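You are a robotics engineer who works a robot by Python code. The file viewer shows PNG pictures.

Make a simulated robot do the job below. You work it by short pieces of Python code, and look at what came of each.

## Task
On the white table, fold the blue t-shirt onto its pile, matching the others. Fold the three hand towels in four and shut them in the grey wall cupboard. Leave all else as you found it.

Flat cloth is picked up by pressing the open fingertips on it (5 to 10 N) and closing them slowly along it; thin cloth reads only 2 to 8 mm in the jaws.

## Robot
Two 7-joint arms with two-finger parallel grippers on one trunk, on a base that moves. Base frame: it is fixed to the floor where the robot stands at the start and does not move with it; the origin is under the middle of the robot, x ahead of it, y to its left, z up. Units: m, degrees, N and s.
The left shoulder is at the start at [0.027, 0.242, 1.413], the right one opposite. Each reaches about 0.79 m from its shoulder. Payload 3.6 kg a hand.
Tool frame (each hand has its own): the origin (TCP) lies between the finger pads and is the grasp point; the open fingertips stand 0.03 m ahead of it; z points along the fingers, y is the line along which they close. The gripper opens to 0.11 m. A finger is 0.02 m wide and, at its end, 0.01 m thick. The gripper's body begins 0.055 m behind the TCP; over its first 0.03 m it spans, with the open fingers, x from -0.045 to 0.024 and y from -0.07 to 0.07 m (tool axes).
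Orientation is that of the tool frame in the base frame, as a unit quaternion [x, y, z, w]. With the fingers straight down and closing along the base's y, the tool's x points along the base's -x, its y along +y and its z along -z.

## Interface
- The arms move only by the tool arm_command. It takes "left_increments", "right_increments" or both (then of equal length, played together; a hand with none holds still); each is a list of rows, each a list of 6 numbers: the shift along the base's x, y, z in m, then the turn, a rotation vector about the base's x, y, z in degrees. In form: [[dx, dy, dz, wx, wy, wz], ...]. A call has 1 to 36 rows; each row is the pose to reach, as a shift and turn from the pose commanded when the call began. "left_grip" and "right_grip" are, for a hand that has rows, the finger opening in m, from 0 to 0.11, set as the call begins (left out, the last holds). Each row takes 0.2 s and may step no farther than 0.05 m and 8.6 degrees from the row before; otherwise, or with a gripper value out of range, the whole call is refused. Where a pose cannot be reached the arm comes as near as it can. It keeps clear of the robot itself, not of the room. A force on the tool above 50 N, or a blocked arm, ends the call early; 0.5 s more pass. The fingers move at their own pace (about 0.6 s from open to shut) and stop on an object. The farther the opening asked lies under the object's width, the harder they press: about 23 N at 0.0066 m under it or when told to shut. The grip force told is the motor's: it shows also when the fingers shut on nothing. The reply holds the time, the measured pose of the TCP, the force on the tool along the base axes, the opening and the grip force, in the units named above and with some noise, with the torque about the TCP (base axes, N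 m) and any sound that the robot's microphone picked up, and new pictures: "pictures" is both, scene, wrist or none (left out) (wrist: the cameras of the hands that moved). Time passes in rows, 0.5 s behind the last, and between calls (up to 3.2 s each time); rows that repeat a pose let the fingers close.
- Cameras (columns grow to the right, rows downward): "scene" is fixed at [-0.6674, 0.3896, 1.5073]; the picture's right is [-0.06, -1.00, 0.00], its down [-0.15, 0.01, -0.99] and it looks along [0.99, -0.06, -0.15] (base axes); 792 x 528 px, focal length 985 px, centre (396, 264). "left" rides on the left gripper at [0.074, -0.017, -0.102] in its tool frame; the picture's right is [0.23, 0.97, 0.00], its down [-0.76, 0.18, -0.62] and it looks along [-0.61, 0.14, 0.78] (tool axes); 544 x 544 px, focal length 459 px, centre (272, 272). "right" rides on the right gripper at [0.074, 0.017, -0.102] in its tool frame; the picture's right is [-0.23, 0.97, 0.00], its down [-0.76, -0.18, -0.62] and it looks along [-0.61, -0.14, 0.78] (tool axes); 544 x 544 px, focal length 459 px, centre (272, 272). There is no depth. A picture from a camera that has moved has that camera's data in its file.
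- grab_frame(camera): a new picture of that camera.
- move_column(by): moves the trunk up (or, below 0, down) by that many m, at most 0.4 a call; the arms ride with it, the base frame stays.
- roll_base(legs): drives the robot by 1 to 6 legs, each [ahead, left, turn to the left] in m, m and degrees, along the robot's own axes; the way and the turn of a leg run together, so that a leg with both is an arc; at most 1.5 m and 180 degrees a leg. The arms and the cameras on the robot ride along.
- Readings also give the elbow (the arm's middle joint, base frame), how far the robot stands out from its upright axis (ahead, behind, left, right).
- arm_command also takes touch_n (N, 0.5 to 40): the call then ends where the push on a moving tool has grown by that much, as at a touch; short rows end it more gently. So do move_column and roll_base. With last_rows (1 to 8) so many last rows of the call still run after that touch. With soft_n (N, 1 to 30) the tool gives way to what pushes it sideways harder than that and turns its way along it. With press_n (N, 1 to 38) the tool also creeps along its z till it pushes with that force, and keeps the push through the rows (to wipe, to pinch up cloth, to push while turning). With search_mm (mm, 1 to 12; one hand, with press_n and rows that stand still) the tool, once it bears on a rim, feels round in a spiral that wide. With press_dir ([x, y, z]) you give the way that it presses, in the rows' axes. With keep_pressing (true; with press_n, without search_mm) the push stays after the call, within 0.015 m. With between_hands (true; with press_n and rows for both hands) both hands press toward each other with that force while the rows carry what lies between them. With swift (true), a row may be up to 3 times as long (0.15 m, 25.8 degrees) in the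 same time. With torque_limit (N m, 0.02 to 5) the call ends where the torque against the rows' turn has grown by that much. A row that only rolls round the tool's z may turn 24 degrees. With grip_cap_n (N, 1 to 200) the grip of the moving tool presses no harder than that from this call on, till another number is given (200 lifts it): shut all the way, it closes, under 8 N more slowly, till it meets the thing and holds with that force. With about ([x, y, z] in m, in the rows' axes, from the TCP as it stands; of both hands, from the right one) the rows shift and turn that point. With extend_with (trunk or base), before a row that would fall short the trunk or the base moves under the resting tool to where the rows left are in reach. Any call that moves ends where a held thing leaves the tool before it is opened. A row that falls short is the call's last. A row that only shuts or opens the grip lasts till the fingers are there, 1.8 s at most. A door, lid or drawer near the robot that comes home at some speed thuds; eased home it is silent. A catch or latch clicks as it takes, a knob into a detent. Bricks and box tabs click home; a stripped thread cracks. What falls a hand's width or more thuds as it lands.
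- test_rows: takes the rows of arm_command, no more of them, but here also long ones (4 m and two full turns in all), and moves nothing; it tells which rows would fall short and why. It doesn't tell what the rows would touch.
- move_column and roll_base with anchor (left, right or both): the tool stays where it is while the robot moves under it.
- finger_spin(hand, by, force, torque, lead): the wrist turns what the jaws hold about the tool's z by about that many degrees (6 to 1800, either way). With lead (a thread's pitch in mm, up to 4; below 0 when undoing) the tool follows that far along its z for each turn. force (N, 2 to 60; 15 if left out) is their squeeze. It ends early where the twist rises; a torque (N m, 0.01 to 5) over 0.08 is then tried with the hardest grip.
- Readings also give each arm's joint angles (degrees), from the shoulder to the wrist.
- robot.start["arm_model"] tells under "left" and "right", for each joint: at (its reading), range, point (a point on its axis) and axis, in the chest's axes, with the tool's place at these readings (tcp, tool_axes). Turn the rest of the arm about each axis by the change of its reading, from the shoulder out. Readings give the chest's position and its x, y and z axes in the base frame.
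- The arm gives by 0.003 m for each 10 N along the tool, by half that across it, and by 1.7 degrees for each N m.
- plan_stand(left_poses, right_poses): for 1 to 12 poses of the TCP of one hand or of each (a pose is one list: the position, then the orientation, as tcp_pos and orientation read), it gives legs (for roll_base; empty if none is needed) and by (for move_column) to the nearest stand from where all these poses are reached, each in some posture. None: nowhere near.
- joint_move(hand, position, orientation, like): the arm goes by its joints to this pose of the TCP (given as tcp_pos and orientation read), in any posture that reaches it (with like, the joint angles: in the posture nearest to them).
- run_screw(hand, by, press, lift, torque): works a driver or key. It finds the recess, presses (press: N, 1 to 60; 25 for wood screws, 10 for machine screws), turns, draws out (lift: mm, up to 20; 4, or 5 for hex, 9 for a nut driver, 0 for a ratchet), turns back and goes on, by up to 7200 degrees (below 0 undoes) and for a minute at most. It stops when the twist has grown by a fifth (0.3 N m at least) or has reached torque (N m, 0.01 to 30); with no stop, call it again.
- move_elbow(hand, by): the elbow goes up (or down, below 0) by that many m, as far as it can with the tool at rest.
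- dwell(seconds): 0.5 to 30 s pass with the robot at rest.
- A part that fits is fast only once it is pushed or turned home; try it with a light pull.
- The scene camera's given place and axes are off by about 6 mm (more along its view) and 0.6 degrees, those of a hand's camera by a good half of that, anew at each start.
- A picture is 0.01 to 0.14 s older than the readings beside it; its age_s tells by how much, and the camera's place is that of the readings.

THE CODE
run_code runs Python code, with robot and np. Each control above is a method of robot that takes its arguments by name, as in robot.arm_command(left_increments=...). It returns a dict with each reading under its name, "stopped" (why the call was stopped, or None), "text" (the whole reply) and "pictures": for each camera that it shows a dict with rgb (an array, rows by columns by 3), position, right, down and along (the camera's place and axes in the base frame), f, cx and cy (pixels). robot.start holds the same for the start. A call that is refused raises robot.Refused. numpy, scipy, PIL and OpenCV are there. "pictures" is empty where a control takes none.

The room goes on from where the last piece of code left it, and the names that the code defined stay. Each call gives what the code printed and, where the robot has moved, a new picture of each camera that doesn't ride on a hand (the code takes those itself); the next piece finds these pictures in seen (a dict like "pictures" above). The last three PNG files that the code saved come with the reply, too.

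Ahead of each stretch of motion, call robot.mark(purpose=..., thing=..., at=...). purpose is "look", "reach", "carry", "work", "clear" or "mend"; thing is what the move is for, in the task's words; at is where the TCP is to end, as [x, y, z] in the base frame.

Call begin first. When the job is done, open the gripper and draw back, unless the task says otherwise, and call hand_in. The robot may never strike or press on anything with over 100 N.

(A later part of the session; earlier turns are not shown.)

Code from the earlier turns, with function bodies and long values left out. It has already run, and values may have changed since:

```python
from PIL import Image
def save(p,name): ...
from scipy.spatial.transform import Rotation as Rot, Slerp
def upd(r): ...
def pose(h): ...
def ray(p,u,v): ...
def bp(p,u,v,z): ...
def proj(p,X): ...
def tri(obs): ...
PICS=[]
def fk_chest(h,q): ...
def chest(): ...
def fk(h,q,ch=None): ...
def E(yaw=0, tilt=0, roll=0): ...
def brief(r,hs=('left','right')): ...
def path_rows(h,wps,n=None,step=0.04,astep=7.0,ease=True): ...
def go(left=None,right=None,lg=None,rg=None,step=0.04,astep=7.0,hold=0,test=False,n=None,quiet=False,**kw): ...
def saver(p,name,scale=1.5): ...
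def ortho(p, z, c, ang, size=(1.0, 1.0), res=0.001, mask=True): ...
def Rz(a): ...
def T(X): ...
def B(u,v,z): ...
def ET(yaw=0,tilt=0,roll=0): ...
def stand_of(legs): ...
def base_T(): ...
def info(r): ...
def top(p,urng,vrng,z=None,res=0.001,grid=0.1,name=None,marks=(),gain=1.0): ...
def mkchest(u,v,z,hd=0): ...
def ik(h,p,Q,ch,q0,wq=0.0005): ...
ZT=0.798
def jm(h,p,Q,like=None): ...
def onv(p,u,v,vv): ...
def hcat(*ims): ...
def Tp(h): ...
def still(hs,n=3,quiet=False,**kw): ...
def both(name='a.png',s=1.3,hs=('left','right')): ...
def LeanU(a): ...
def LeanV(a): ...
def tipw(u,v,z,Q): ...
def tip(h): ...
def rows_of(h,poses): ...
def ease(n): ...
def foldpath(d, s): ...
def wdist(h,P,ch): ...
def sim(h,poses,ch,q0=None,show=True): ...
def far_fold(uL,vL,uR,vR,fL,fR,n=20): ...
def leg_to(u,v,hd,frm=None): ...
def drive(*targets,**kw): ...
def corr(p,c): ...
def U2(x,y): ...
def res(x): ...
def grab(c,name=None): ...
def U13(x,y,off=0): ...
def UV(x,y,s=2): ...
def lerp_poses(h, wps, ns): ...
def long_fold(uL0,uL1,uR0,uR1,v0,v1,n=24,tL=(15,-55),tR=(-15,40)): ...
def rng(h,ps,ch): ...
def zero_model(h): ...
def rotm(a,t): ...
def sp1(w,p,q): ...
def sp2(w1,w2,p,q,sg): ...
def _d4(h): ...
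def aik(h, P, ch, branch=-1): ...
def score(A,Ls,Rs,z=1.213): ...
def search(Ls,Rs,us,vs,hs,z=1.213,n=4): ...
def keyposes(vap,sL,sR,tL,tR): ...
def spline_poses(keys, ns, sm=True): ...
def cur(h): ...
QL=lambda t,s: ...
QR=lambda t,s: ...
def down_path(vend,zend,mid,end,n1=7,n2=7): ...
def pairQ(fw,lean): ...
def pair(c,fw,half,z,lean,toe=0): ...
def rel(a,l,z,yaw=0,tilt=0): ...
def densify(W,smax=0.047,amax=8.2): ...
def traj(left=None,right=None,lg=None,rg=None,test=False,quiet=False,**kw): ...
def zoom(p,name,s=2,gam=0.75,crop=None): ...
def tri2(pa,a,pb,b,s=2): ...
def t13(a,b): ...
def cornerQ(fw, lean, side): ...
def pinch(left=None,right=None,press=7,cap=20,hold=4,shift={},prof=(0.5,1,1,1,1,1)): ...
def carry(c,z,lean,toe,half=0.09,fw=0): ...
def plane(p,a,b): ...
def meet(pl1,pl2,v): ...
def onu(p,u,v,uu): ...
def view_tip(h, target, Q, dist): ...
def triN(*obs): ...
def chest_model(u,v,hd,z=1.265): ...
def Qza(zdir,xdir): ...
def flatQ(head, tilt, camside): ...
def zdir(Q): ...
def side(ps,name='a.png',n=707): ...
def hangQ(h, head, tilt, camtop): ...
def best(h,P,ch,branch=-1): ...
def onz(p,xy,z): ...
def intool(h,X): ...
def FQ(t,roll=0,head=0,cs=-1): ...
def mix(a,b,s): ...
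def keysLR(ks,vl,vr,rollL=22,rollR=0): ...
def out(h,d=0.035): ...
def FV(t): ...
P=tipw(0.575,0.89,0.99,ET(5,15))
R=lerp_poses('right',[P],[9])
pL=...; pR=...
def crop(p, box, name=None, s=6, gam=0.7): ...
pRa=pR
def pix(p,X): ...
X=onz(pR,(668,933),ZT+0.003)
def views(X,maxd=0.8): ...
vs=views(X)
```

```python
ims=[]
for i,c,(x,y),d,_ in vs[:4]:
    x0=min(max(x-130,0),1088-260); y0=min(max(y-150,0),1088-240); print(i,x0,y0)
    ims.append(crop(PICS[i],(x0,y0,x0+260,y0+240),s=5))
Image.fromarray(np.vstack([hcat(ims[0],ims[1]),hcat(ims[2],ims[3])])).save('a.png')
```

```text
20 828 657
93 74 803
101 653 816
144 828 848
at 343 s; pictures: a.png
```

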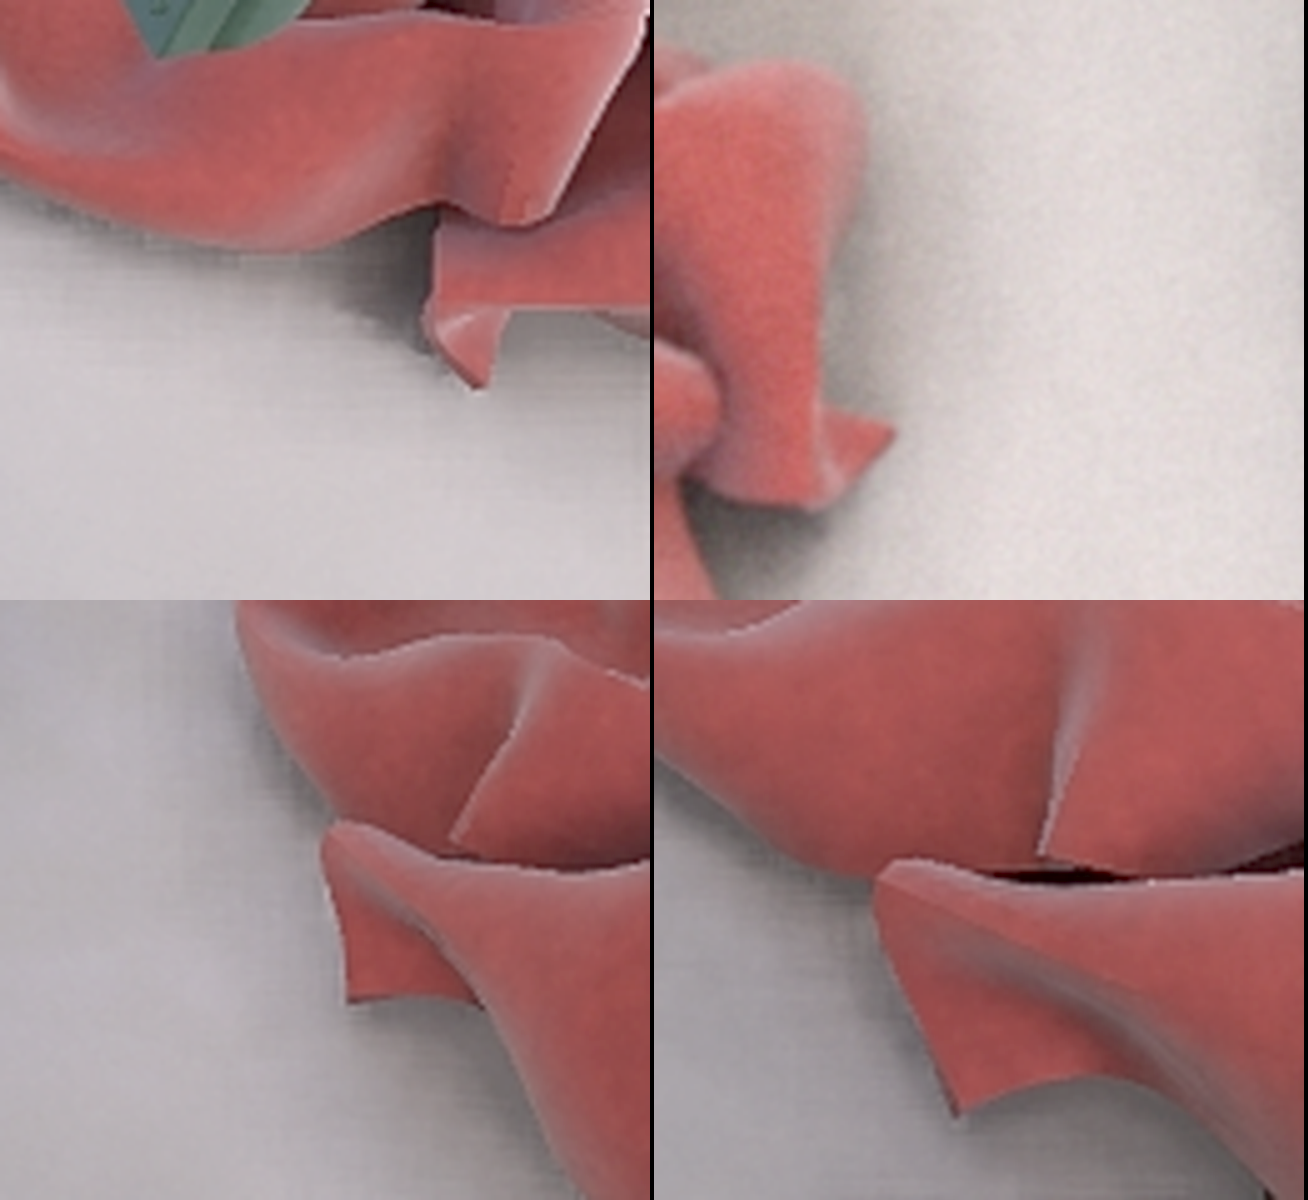

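```python
P_=PICS
print('tip',triN((P_[144],(950,1054)),(P_[146],(668,933))))
print('tip',triN((P_[101],(792,977)),(P_[144],(950,1054)),(P_[146],(668,933)),(P_[20],(1019,812))))
print('arch',triN((P_[101],(785,912)),(P_[144],(920,958)),(P_[146],(617,872))))
print('under',triN((P_[101],(840,977)),(P_[144],(1000,1038)),(P_[146],(681,882))))
print('mid edge',triN((P_[101],(789,945)),(P_[144],(935,1008)),(P_[146],(634,910))))
zoom(P_[144],'a.png')
```

```text
tip (array([0.638, 0.849, 0.799]), [[-2.3, 1.9], [0.4, -3.0]])
tip (array([0.64 , 0.848, 0.797]), [[3.1, 1.3], [-6.1, -0.8], [-1.8, -2.1], [2.4, 1.5]])
arch (array([0.65 , 0.865, 0.818]), [[0.4, 2.7], [-5.9, -0.7], [1.6, -5.3]])
under (array([0.661, 0.841, 0.794]), [[3.1, 0.7], [-7.8, -0.8], [3.0, -1.5]])
mid edge (array([0.648, 0.86 , 0.802]), [[1.0, 0.9], [-3.6, -0.6], [1.3, -1.6]])
at 343 s; pictures: a.png
```

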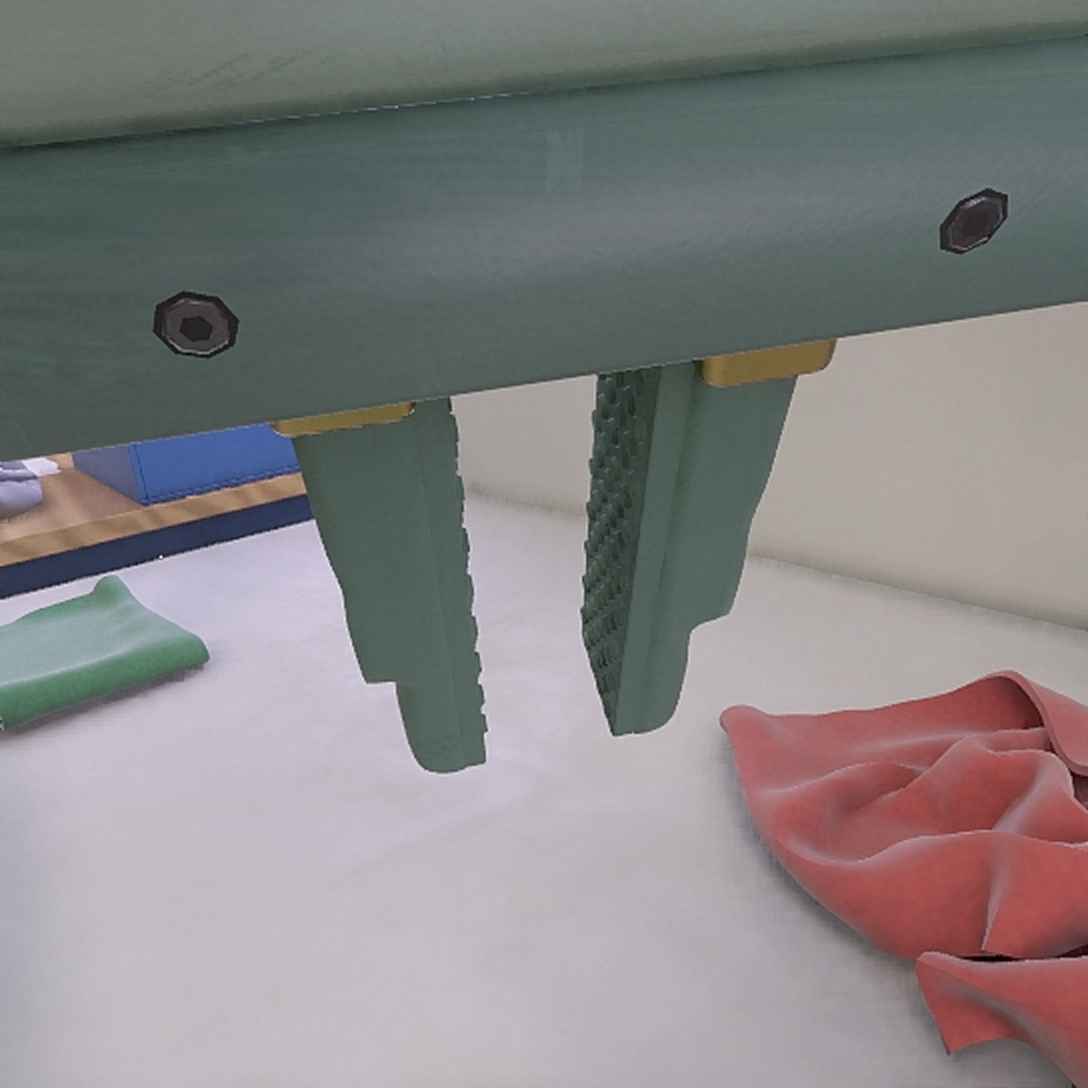

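```python
Qp=ET(8,30)
P0=tipw(0.640,0.851,0.822,Qp)
R=lerp_poses('right',[P0],[7])
if traj(right=R,test=True):
    robot.mark(purpose='reach',thing='red hand towel, near corner',at=tipw(0.646,0.852,0.805,Qp)[0].tolist())
    traj(right=R,rg=0.042,quiet=True); pR=grab('right'); zoom(pR,'a.png')
```

```text
7 every row is in reach
at 345 s; pictures: scene, a.png
```

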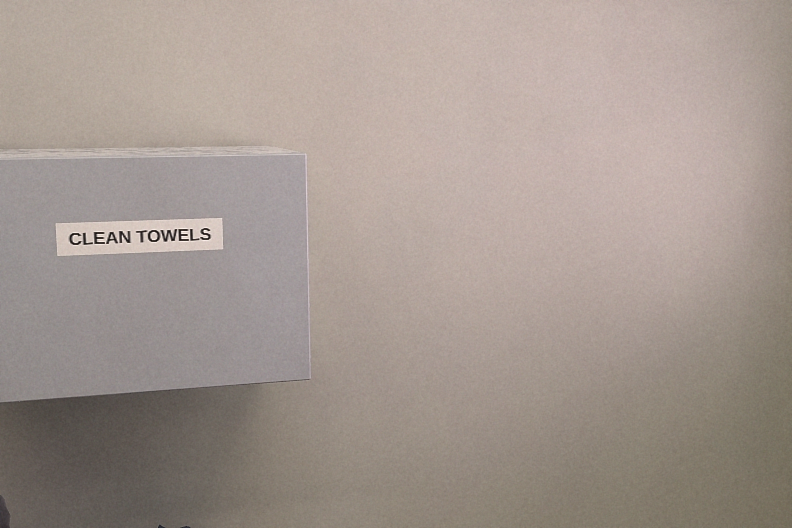

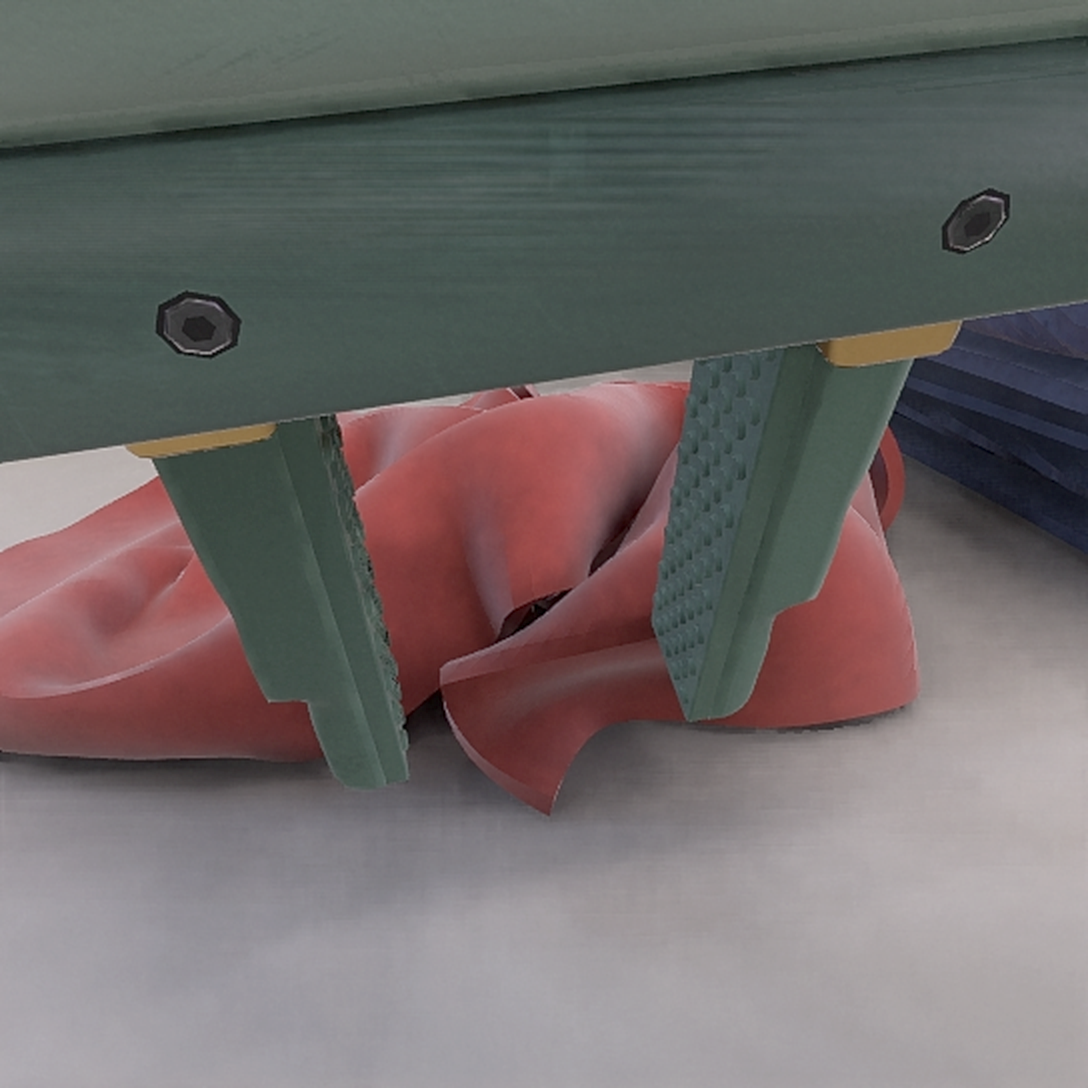

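```python
print('tip',triN((pRa,(668,933)),(pR,(549,814))))
print('arch',triN((pRa,(617,868)),(pR,(442,672))))
print('right',triN((pRa,(683,878)),(pR,(612,724))))
pRb=pR
pinch(right=tipw(0.648,0.852,0.807,Qp),press=3,cap=200,hold=2,prof=(1,1,1,1))
pR=grab('right'); zoom(pR,'a.png')
```

```text
tip (array([0.64 , 0.85 , 0.799]), [[1.9, -1.2], [-4.1, 2.5]])
arch (array([0.653, 0.865, 0.821]), [[2.1, -1.4], [-4.4, 2.7]])
right (array([0.659, 0.838, 0.801]), [[-0.4, 0.2], [0.7, -0.3]])
pressed [('right', array([0.645, 0.852, 0.811]), [-0.3, 0.5, 0.8])]
closed [('right', array([0.65 , 0.852, 0.804]), 0.0023, [-0.7, 0.4, 1.4])] None
at 352 s; pictures: scene, a.png
```

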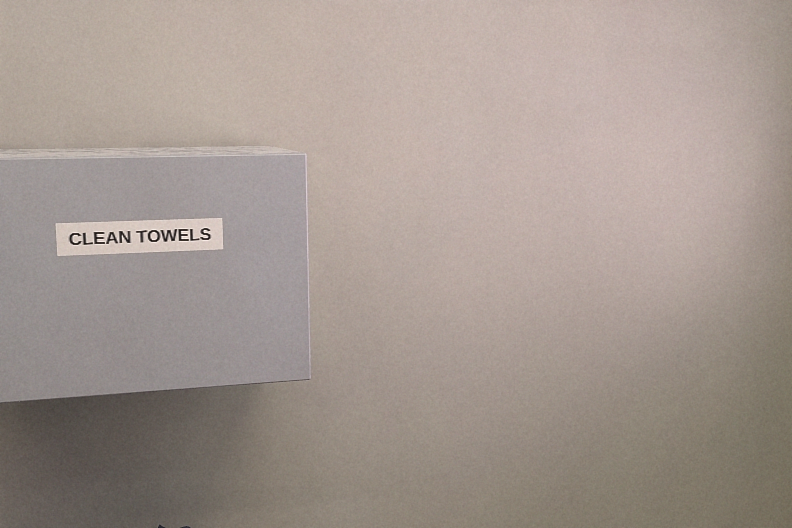

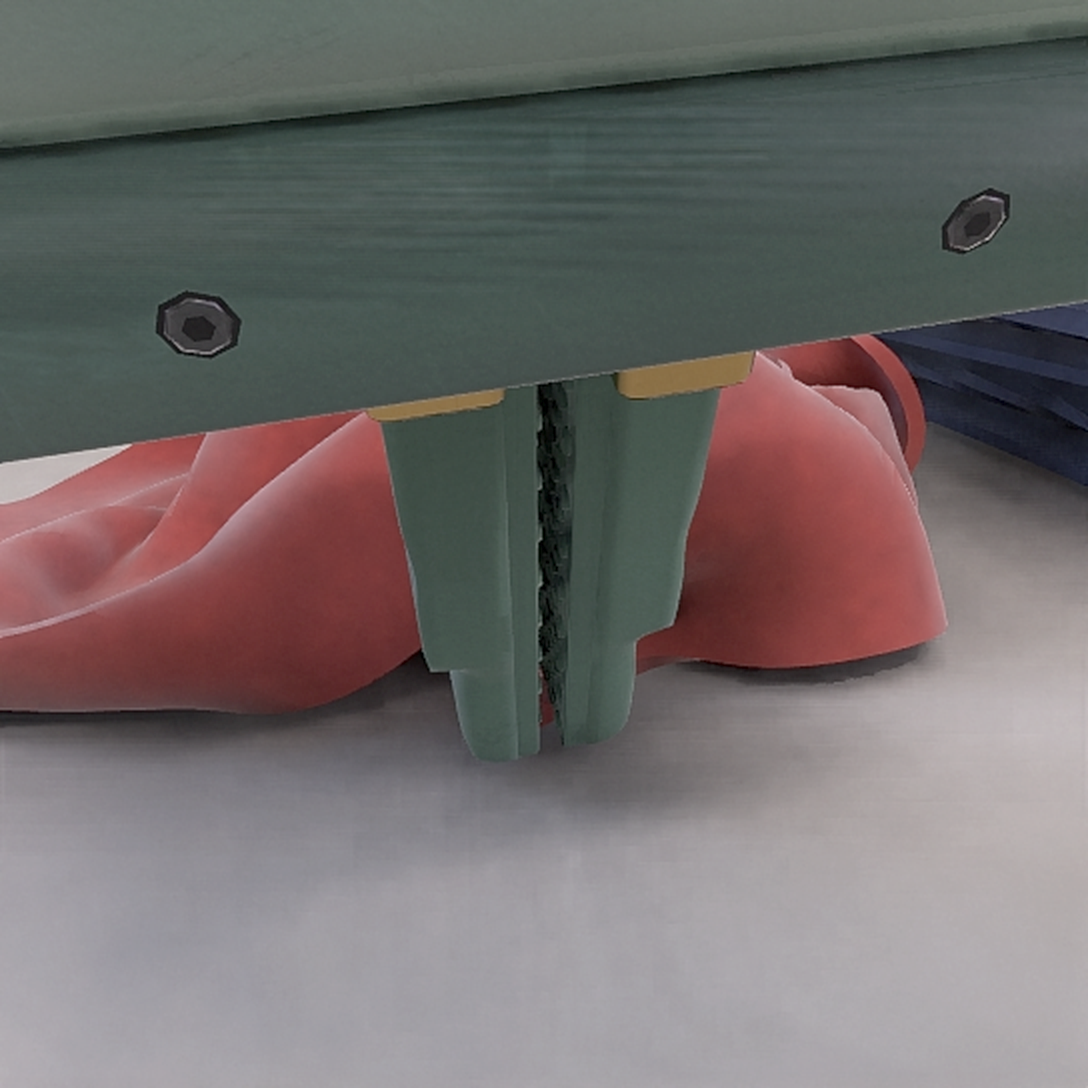

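```python
QH=flatQ(0,65,-1); QR0=pose('right')[1]; QL0=pose('left')[1]; QLw=ET(-65,45)
R=spline_poses([cur('right'),((0.648,0.858,0.85),QR0),((0.645,0.90,1.02),mix(QR0,QH,0.35))],[4,7])
L=spline_poses([cur('left'),((0.46,1.40,1.03),QLw)],[11])
if traj(L,R,test=True):
    robot.mark(purpose='work',thing='red hand towel: lift it by a corner',at=B(0.53,1.04,1.45).tolist())
    traj(L,R,lg=0.10); pL,pR=both('a.png')
```

```text
12 every row is in reach
t 354.0 stopped: stopped in row 8 (right hand): the held thing left the tool; the commanded pose is now the measured one
  left [0.1633, 1.4866, 1.0525] [0.237, 0.938, -0.113, 0.228] F [0.5, 1.1, -0.8] w 0.1001 0.0 q [24.9, 84.7, -28.2, 138.3, 100.5, -69.2, 29.4] el [-0.1491, 1.706, 1.2309]
  right [0.445, 0.9774, 0.9333] [-0.25, 0.922, -0.018, 0.295] F [-0.5, 0.7, 0.4] w 0.0 17.5 q [68.3, 55.9, -88.0, 105.8, 55.8, -66.8, 65.4] el [0.1941, 0.7199, 1.174]
  ! left joints allow a turn about the tool's z of: [200.0, -140.0]
  ! right joints allow a turn about the tool's z of: [170.0, -260.0]
  ! stopped in row 8 (right hand): the held thing left the tool; the commanded pose is now the measured one
at 354 s; pictures: scene, a.png
```

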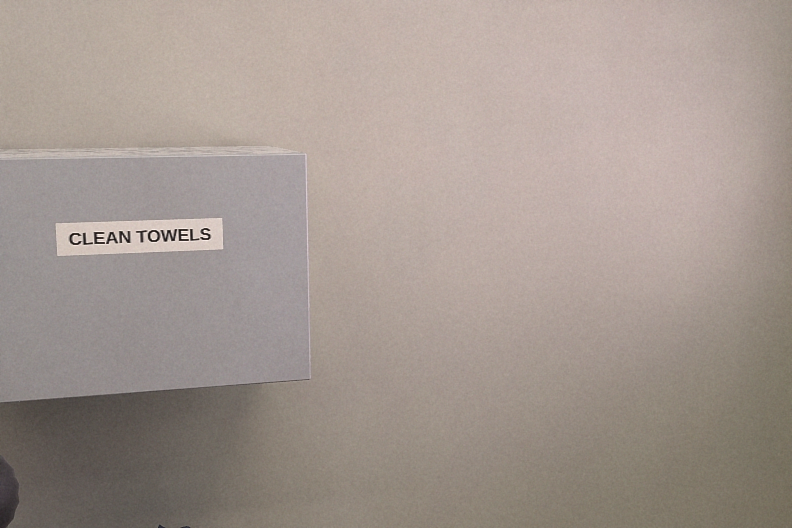

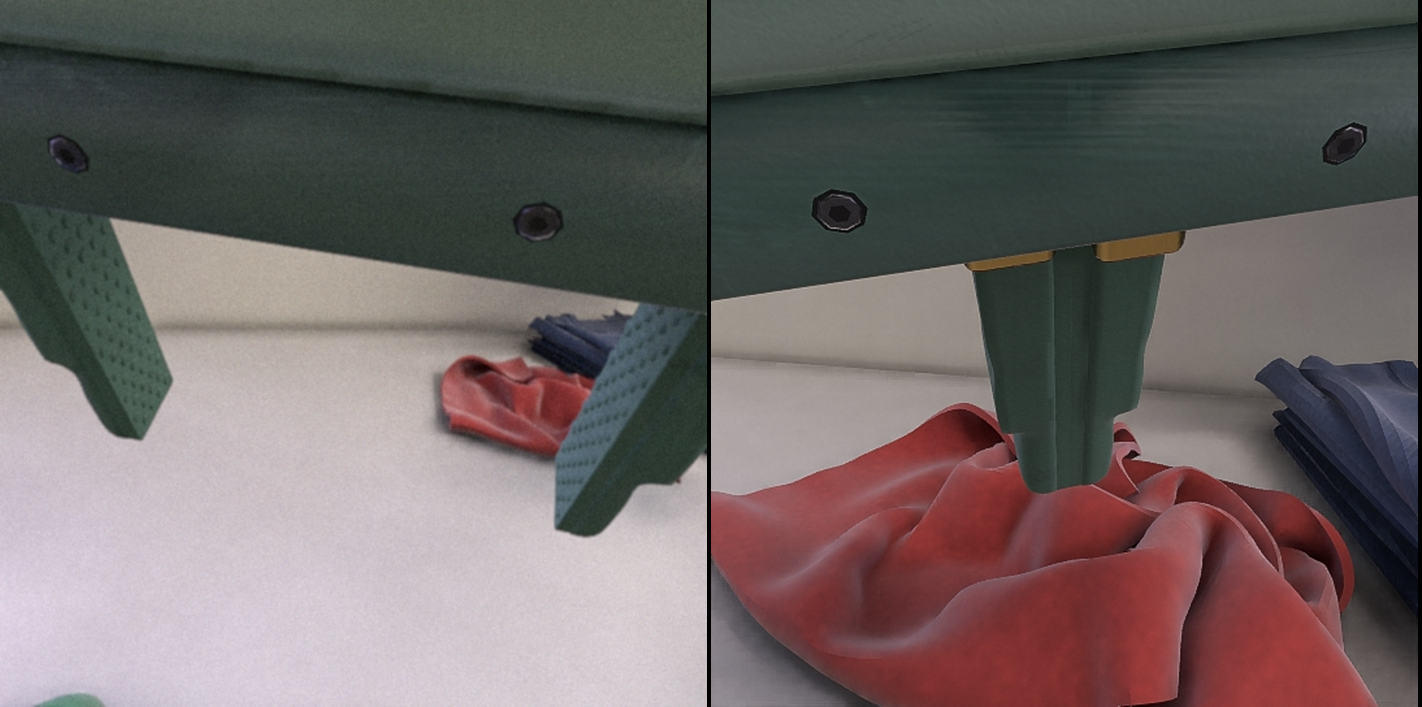

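```python
P=tipw(0.605,0.85,0.89,ET(5,15))
robot.mark(purpose='mend',thing='red hand towel, near corner',at=P[0].tolist())
traj(right=lerp_poses('right',[P],[4]),rg=0.07,quiet=True); pR=grab('right'); zoom(pR,'a.png')
```

```text
at 355 s; pictures: scene, a.png
```

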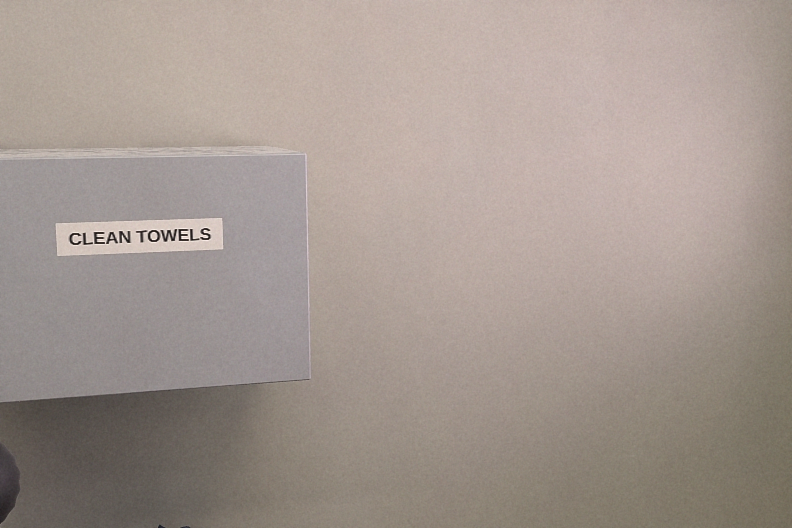

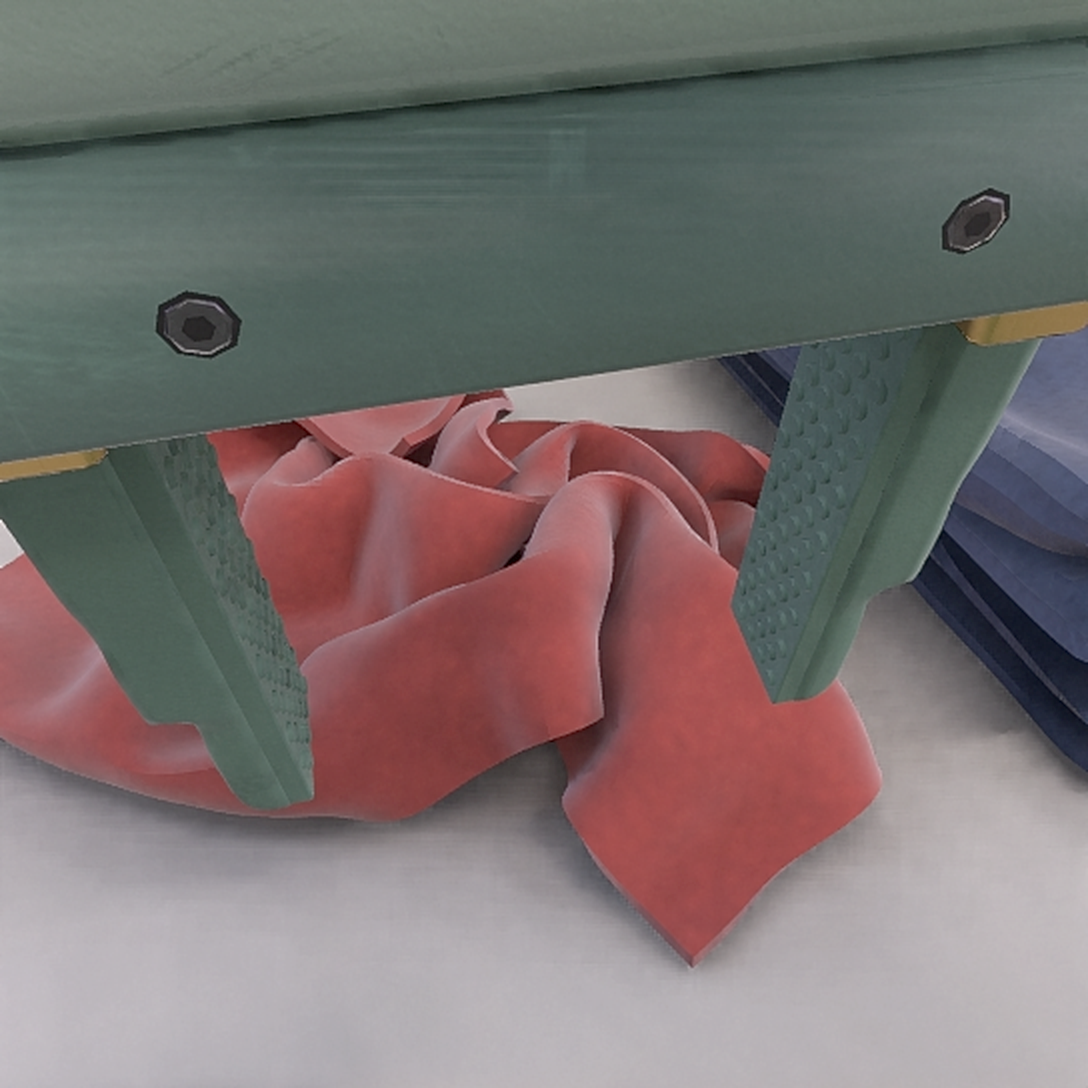

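```python
pRc=pR
for xy,z in (((693,963),0.003),((640,910),0.006),((745,905),0.004),((600,862),0.012),((800,858),0.006)): print(xy,onz(pR,xy,ZT+z))
```

```text
(693, 963) [0.605 0.821 0.801]
(640, 910) [0.618 0.83  0.804]
(745, 905) [0.616 0.806 0.802]
(600, 862) [0.628 0.837 0.81 ]
(800, 858) [0.625 0.79  0.804]
at 355 s; pictures: none, as the robot has not moved
```

```python
Qp=ET(-11,8)
P0=tipw(0.630,0.8145,0.818,Qp)
robot.mark(purpose='mend',thing='red hand towel, near corner',at=tipw(0.631,0.8145,0.803,Qp)[0].tolist())
traj(right=lerp_poses('right',[P0],[4]),rg=0.044,quiet=True); pR=grab('right'); zoom(pR,'a.png')
pinch(right=tipw(0.631,0.8145,0.804,Qp),press=6,cap=25,hold=3,prof=(1,1,1,1,1))
pR=grab('right'); zoom(pR,'b.png')
```

```text
pressed [('right', array([0.632, 0.815, 0.801]), [-0.4, -0.7, 6.7])]
closed [('right', array([0.633, 0.816, 0.801]), 0.0072, [-0.2, 0.8, 7.7])] None
at 364 s; pictures: scene, a.png, b.png
```

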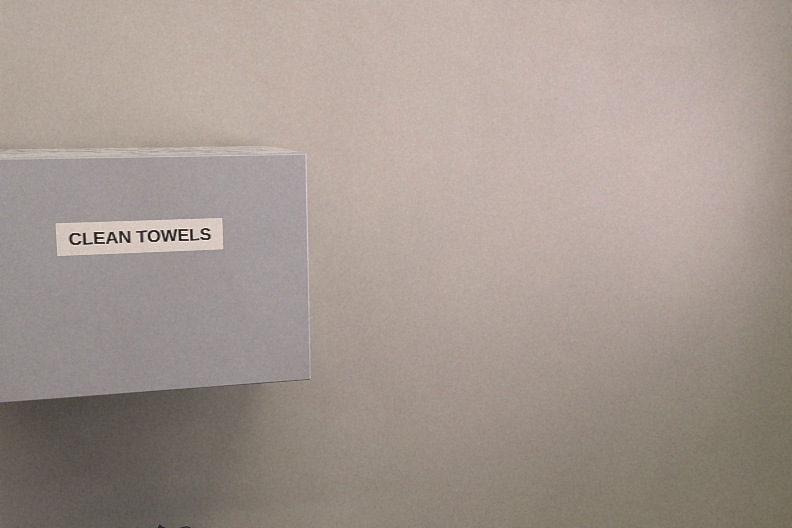

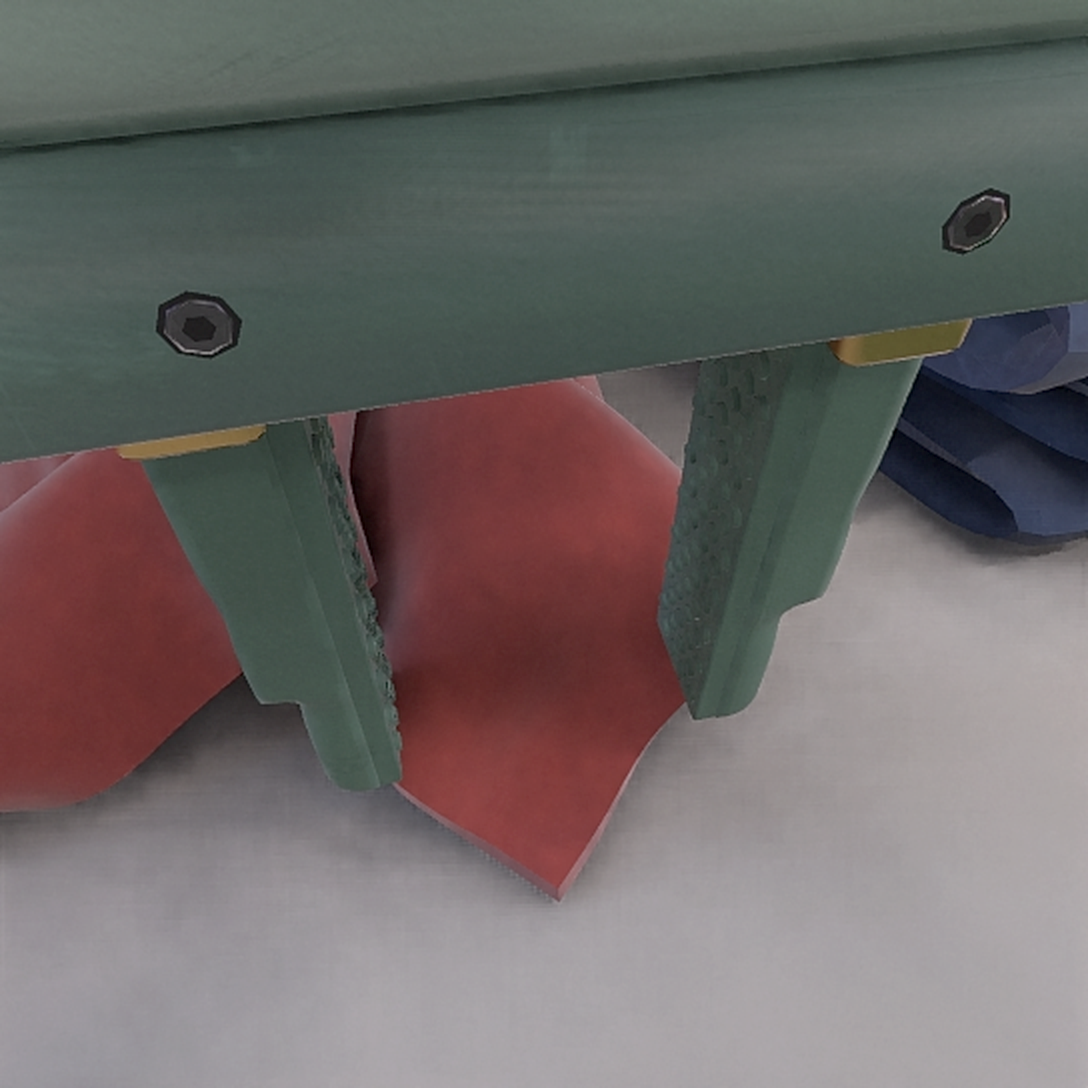

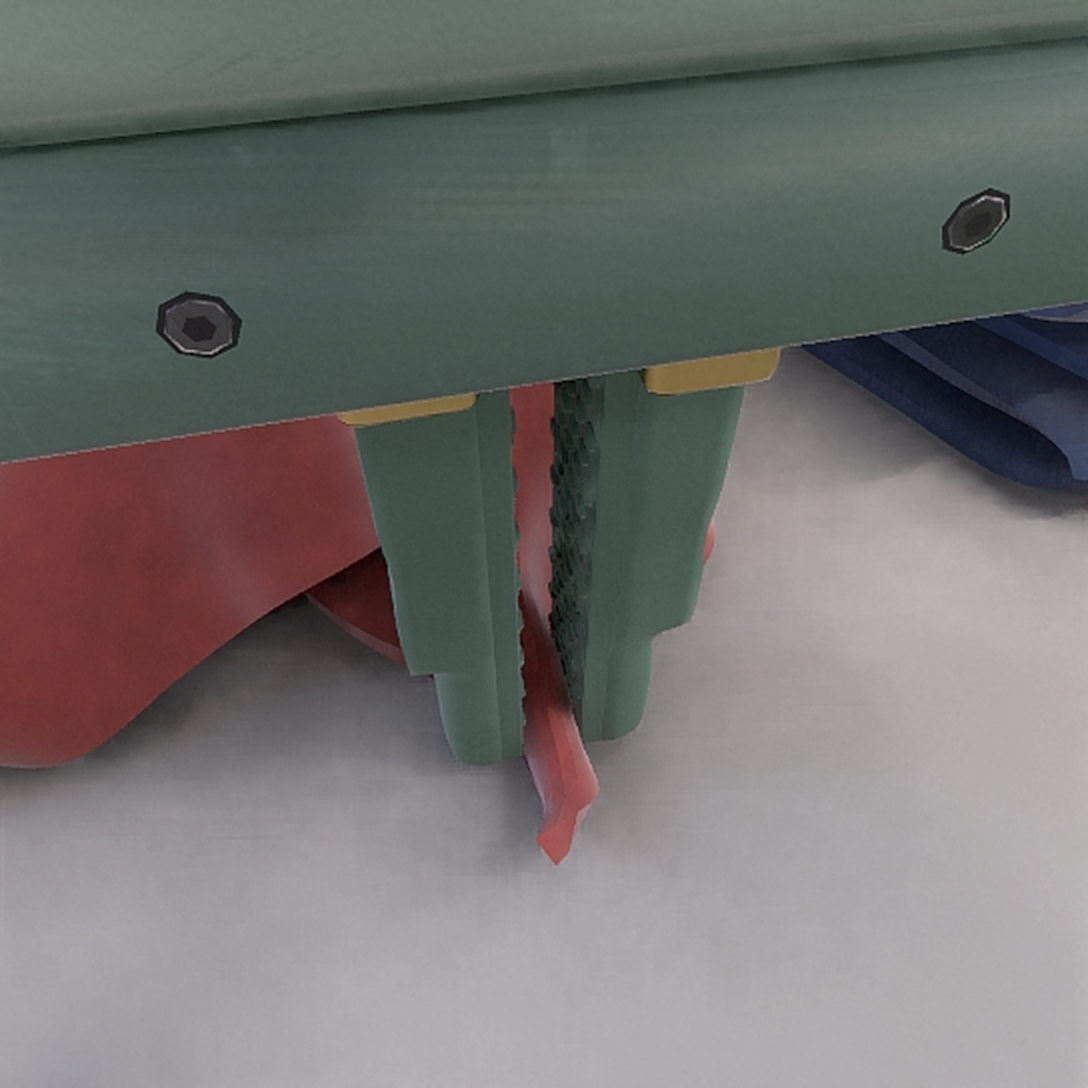

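```python
QH=flatQ(70,62,1); QR0=pose('right')[1]; QLw=ET(-70,48)
print(best('right',tipw(0.56,1.05,1.44,QH),chest()))
R=spline_poses([cur('right'),((0.633,0.822,0.85),QR0),((0.625,0.90,1.04),mix(QR0,QH,0.3)),((0.60,1.0,1.30),mix(QR0,QH,0.8)),((0.56,1.05,1.44),QH)],[4,7,8,6])
L=spline_poses([cur('left'),((0.45,1.40,1.05),QLw)],[25])
if traj(L,R,test=True):
    robot.mark(purpose='work',thing='red hand towel: lift it by a corner',at=R[-1][0].tolist())
    traj(L,R); pL,pR=both('a.png'); zoom(pL,'b.png')
```

```text
(np.float64(28.318425709139234), array([  91.74 ,   26.984,  -20.   ,   96.664,  135.682, -118.703,  131.632]), array([0.438, 0.777, 1.274]))
26 every row is in reach
t 369.5 stopped: None
  left [0.1534, 1.4795, 1.0702] [0.449, 0.796, -0.197, 0.355] F [1.5, 0.6, -1.0] w 0.1001 0.1 q [25.6, 97.3, -39.1, 132.4, 133.4, -40.7, -45.9] el [-0.174, 1.7028, 1.2911]
  right [0.3375, 1.1138, 1.4514] [0.065, 0.856, 0.512, 0.037] F [-1.1, 0.7, -0.3] w 0.0067 3.2 q [113.1, 48.0, -60.0, 97.2, 144.3, -81.5, 106.1] el [0.222, 0.753, 1.3481]
  ! left joints allow a turn about the tool's z of: [130.0, -250.0]
  ! right joints allow a turn about the tool's z of: [90.0, -330.0]
at 370 s; pictures: scene, a.png, b.png
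```

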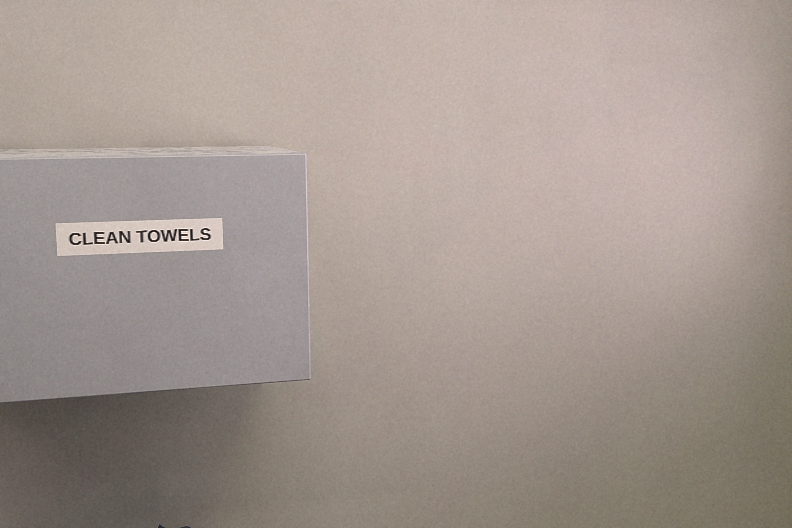

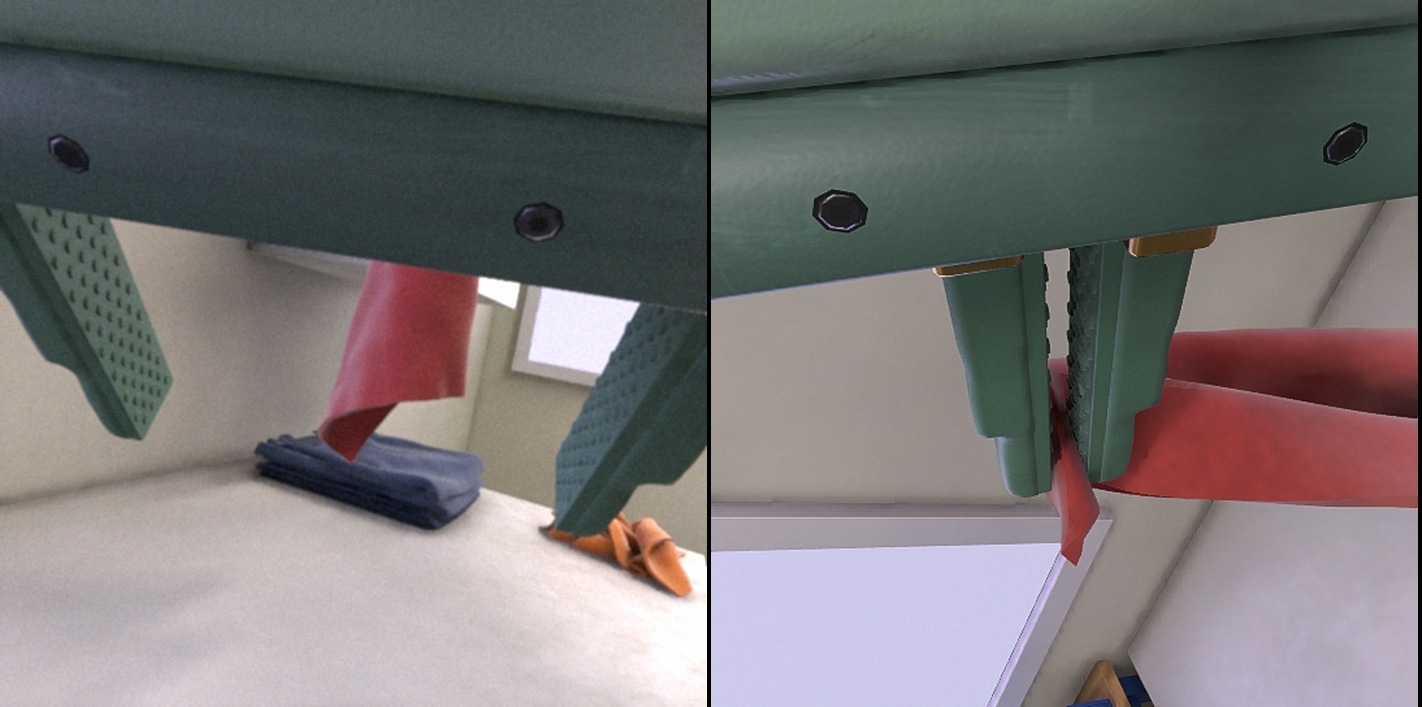

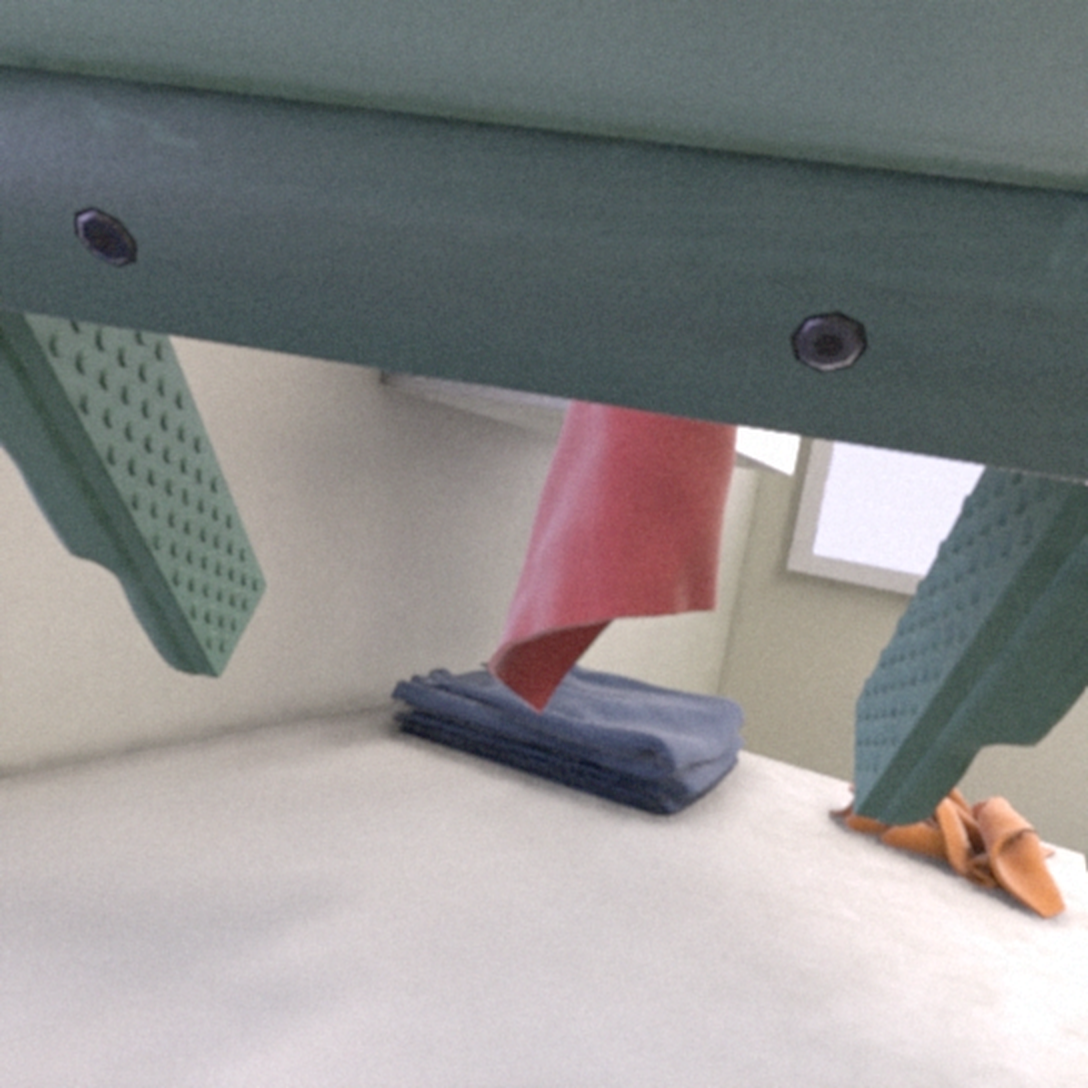

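```python
QH2=pairQ(-5,64); QR0=pose('right')[1]
R=spline_poses([cur('right'),((0.565,1.05,1.44),mix(flatQ(32,63,1),pairQ(32,63),0.5)),((0.56,1.05,1.44),QH2)],[8,8])
if traj(right=R,test=True):
    robot.mark(purpose='work',thing='red hand towel: turn its free corner to the left hand',at=R[-1][0].tolist())
    traj(right=R,grip_cap_n=200); pL,pR=both('a.png'); zoom(pL,'b.png')
```

```text
32 right hand would fall short: row 15, 16, 17, 18, 19, 20, 21, 22, 23, 24, 25, 26, 27, 28, 29, 30, 31, 32 (row 15: joint 1, 7 at its end (1 is at the shoulder); short by 0.003 m and 5.0 degrees; another posture of the arm reaches the last pose; with extend_with the robot looks for a place from which the rows are in reach)
at 373 s; pictures: scene
```

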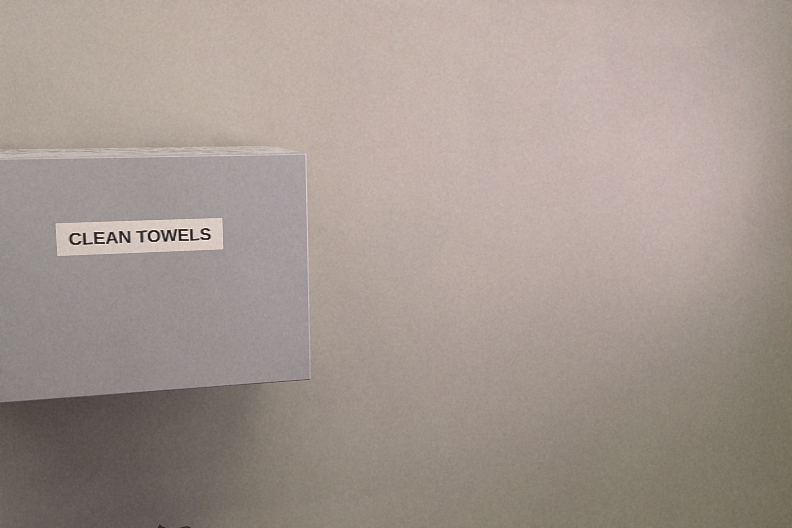

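```python
def RQ(head,tilt,roll): return ET(head,tilt)*Rot.from_euler('z',roll,degrees=True)
print('roll of present',[ (r,round(np.degrees((RQ(70,62,r).inv()*pose('right')[1]).magnitude()))) for r in (-90,90)])
ch=chest()
for u in (0.56,0.62):
  for hd,t,r in ((55,45,45),(40,40,0),(40,30,0),(20,45,-60),(0,60,-120),(-5,64,-150)):
    m,q,el=best('right',tipw(u,1.05,1.41,RQ(hd,t,r)),ch); print(u,hd,t,r,round(m),np.round(q),el)
```

```text
roll of present [(-90, 180), (90, 0)]
0.56 55 45 45 26 [ 108.   35.  -45.   98.  138. -118.  101.] [0.411 0.748 1.342]
0.56 40 40 0 26 [ 120.   36.  -60.   98.  138. -116.   70.] [0.391 0.748 1.39 ]
0.56 40 30 0 15 [ 128.   32.  -70.   88.  149. -122.   69.] [0.384 0.769 1.424]
0.56 20 45 -60 35 [ 133.   37.  -75.  106.  129. -109.   30.] [0.361 0.746 1.432]
0.56 0 60 -120 38 [ 132.   31.  -75.  117.  118. -126.    6.] [0.376 0.773 1.437]
0.56 -5 64 -150 35 [ 135.   29.  -80.  118.  116. -129.  -16.] [0.37  0.783 1.451]
0.62 55 45 45 32 [ 102.   24.  -35.   85.  132. -130.   97.] [0.441 0.797 1.321]
0.62 40 40 0 33 [ 111.   27.  -50.   86.  131. -126.   66.] [0.425 0.787 1.362]
0.62 40 30 0 22 [ 119.   23.  -60.   74.  142. -132.   66.] [0.418 0.808 1.399]
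0.62 20 45 -60 43 [ 117.   29.  -60.   95.  121. -121.   27.] [0.413 0.78  1.384]
0.62 0 60 -120 44 [ 126.   29.  -75.  107.  106. -120.   -6.] [0.397 0.782 1.415]
0.62 -5 64 -150 41 [ 129.   28.  -80.  109.  104. -122.  -28.] [0.393 0.79  1.427]
at 373 s; pictures: none, as the robot has not moved
```

```python
R=spline_poses([cur('right'),((0.58,1.05,1.425),RQ(55,45,45)),((0.595,1.05,1.42),RQ(40,38,0)),((0.59,1.05,1.42),RQ(20,45,-60)),((0.565,1.05,1.435),RQ(0,60,-130))],[5,5,7,8])
if traj(right=R,test=True):
    robot.mark(purpose='work',thing='red hand towel: turn its free corner to the left hand',at=R[-1][0].tolist())
    traj(right=R,grip_cap_n=200); pL,pR=both('a.png'); zoom(pL,'b.png')
```

```text
30 right hand would fall short: row 30 (row 30: joint 1, 7 at its end (1 is at the shoulder); short by 0.003 m and 119.0 degrees; another posture of the arm reaches the last pose; with extend_with the robot looks for a place from which the rows are in reach)
at 377 s; pictures: scene
```

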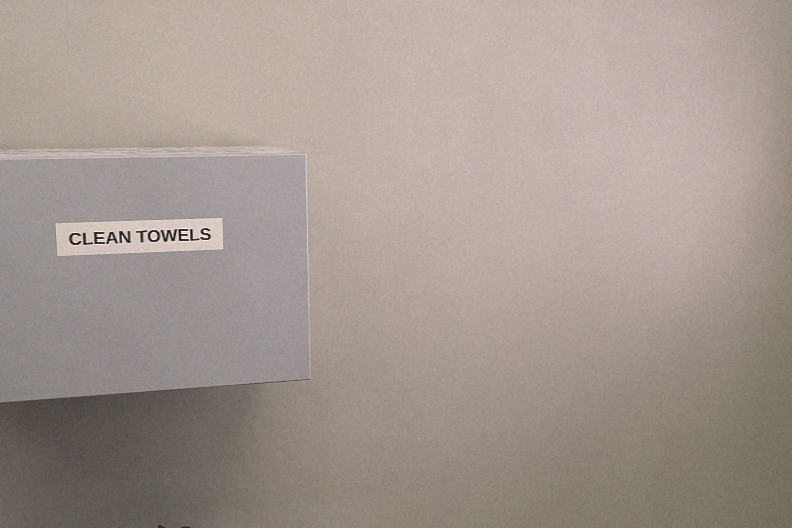

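```python
Qe=RQ(0,60,-120); print(np.degrees((Qe*pose('right')[1].inv()).magnitude()))
R=spline_poses([cur('right'),((0.58,1.05,1.425),RQ(55,45,45)),((0.595,1.05,1.42),RQ(40,38,0)),((0.59,1.05,1.42),RQ(20,45,-60)),((0.565,1.05,1.435),Qe)],[5,5,7,7])
if traj(right=R,test=True):
    robot.mark(purpose='work',thing='red hand towel: turn its free corner to the left hand',at=R[-1][0].tolist())
    traj(right=R,grip_cap_n=200); pL,pR=both('a.png'); zoom(pL,'b.png')
```

```text
173.50523156029408
29 every row is in reach
t 383.3 stopped: None
  right [0.3206, 1.1354, 1.4497] [0.788, -0.36, 0.405, -0.293] F [-0.4, 0.7, -0.3] w 0.0067 3.5 q [125.6, 27.4, -64.6, 111.9, 122.7, -139.8, 9.5] el [0.233, 0.8521, 1.4198]
  ! right joints allow a turn about the tool's z of: [180.0, -190.0]
at 384 s; pictures: scene, a.png, b.png
```

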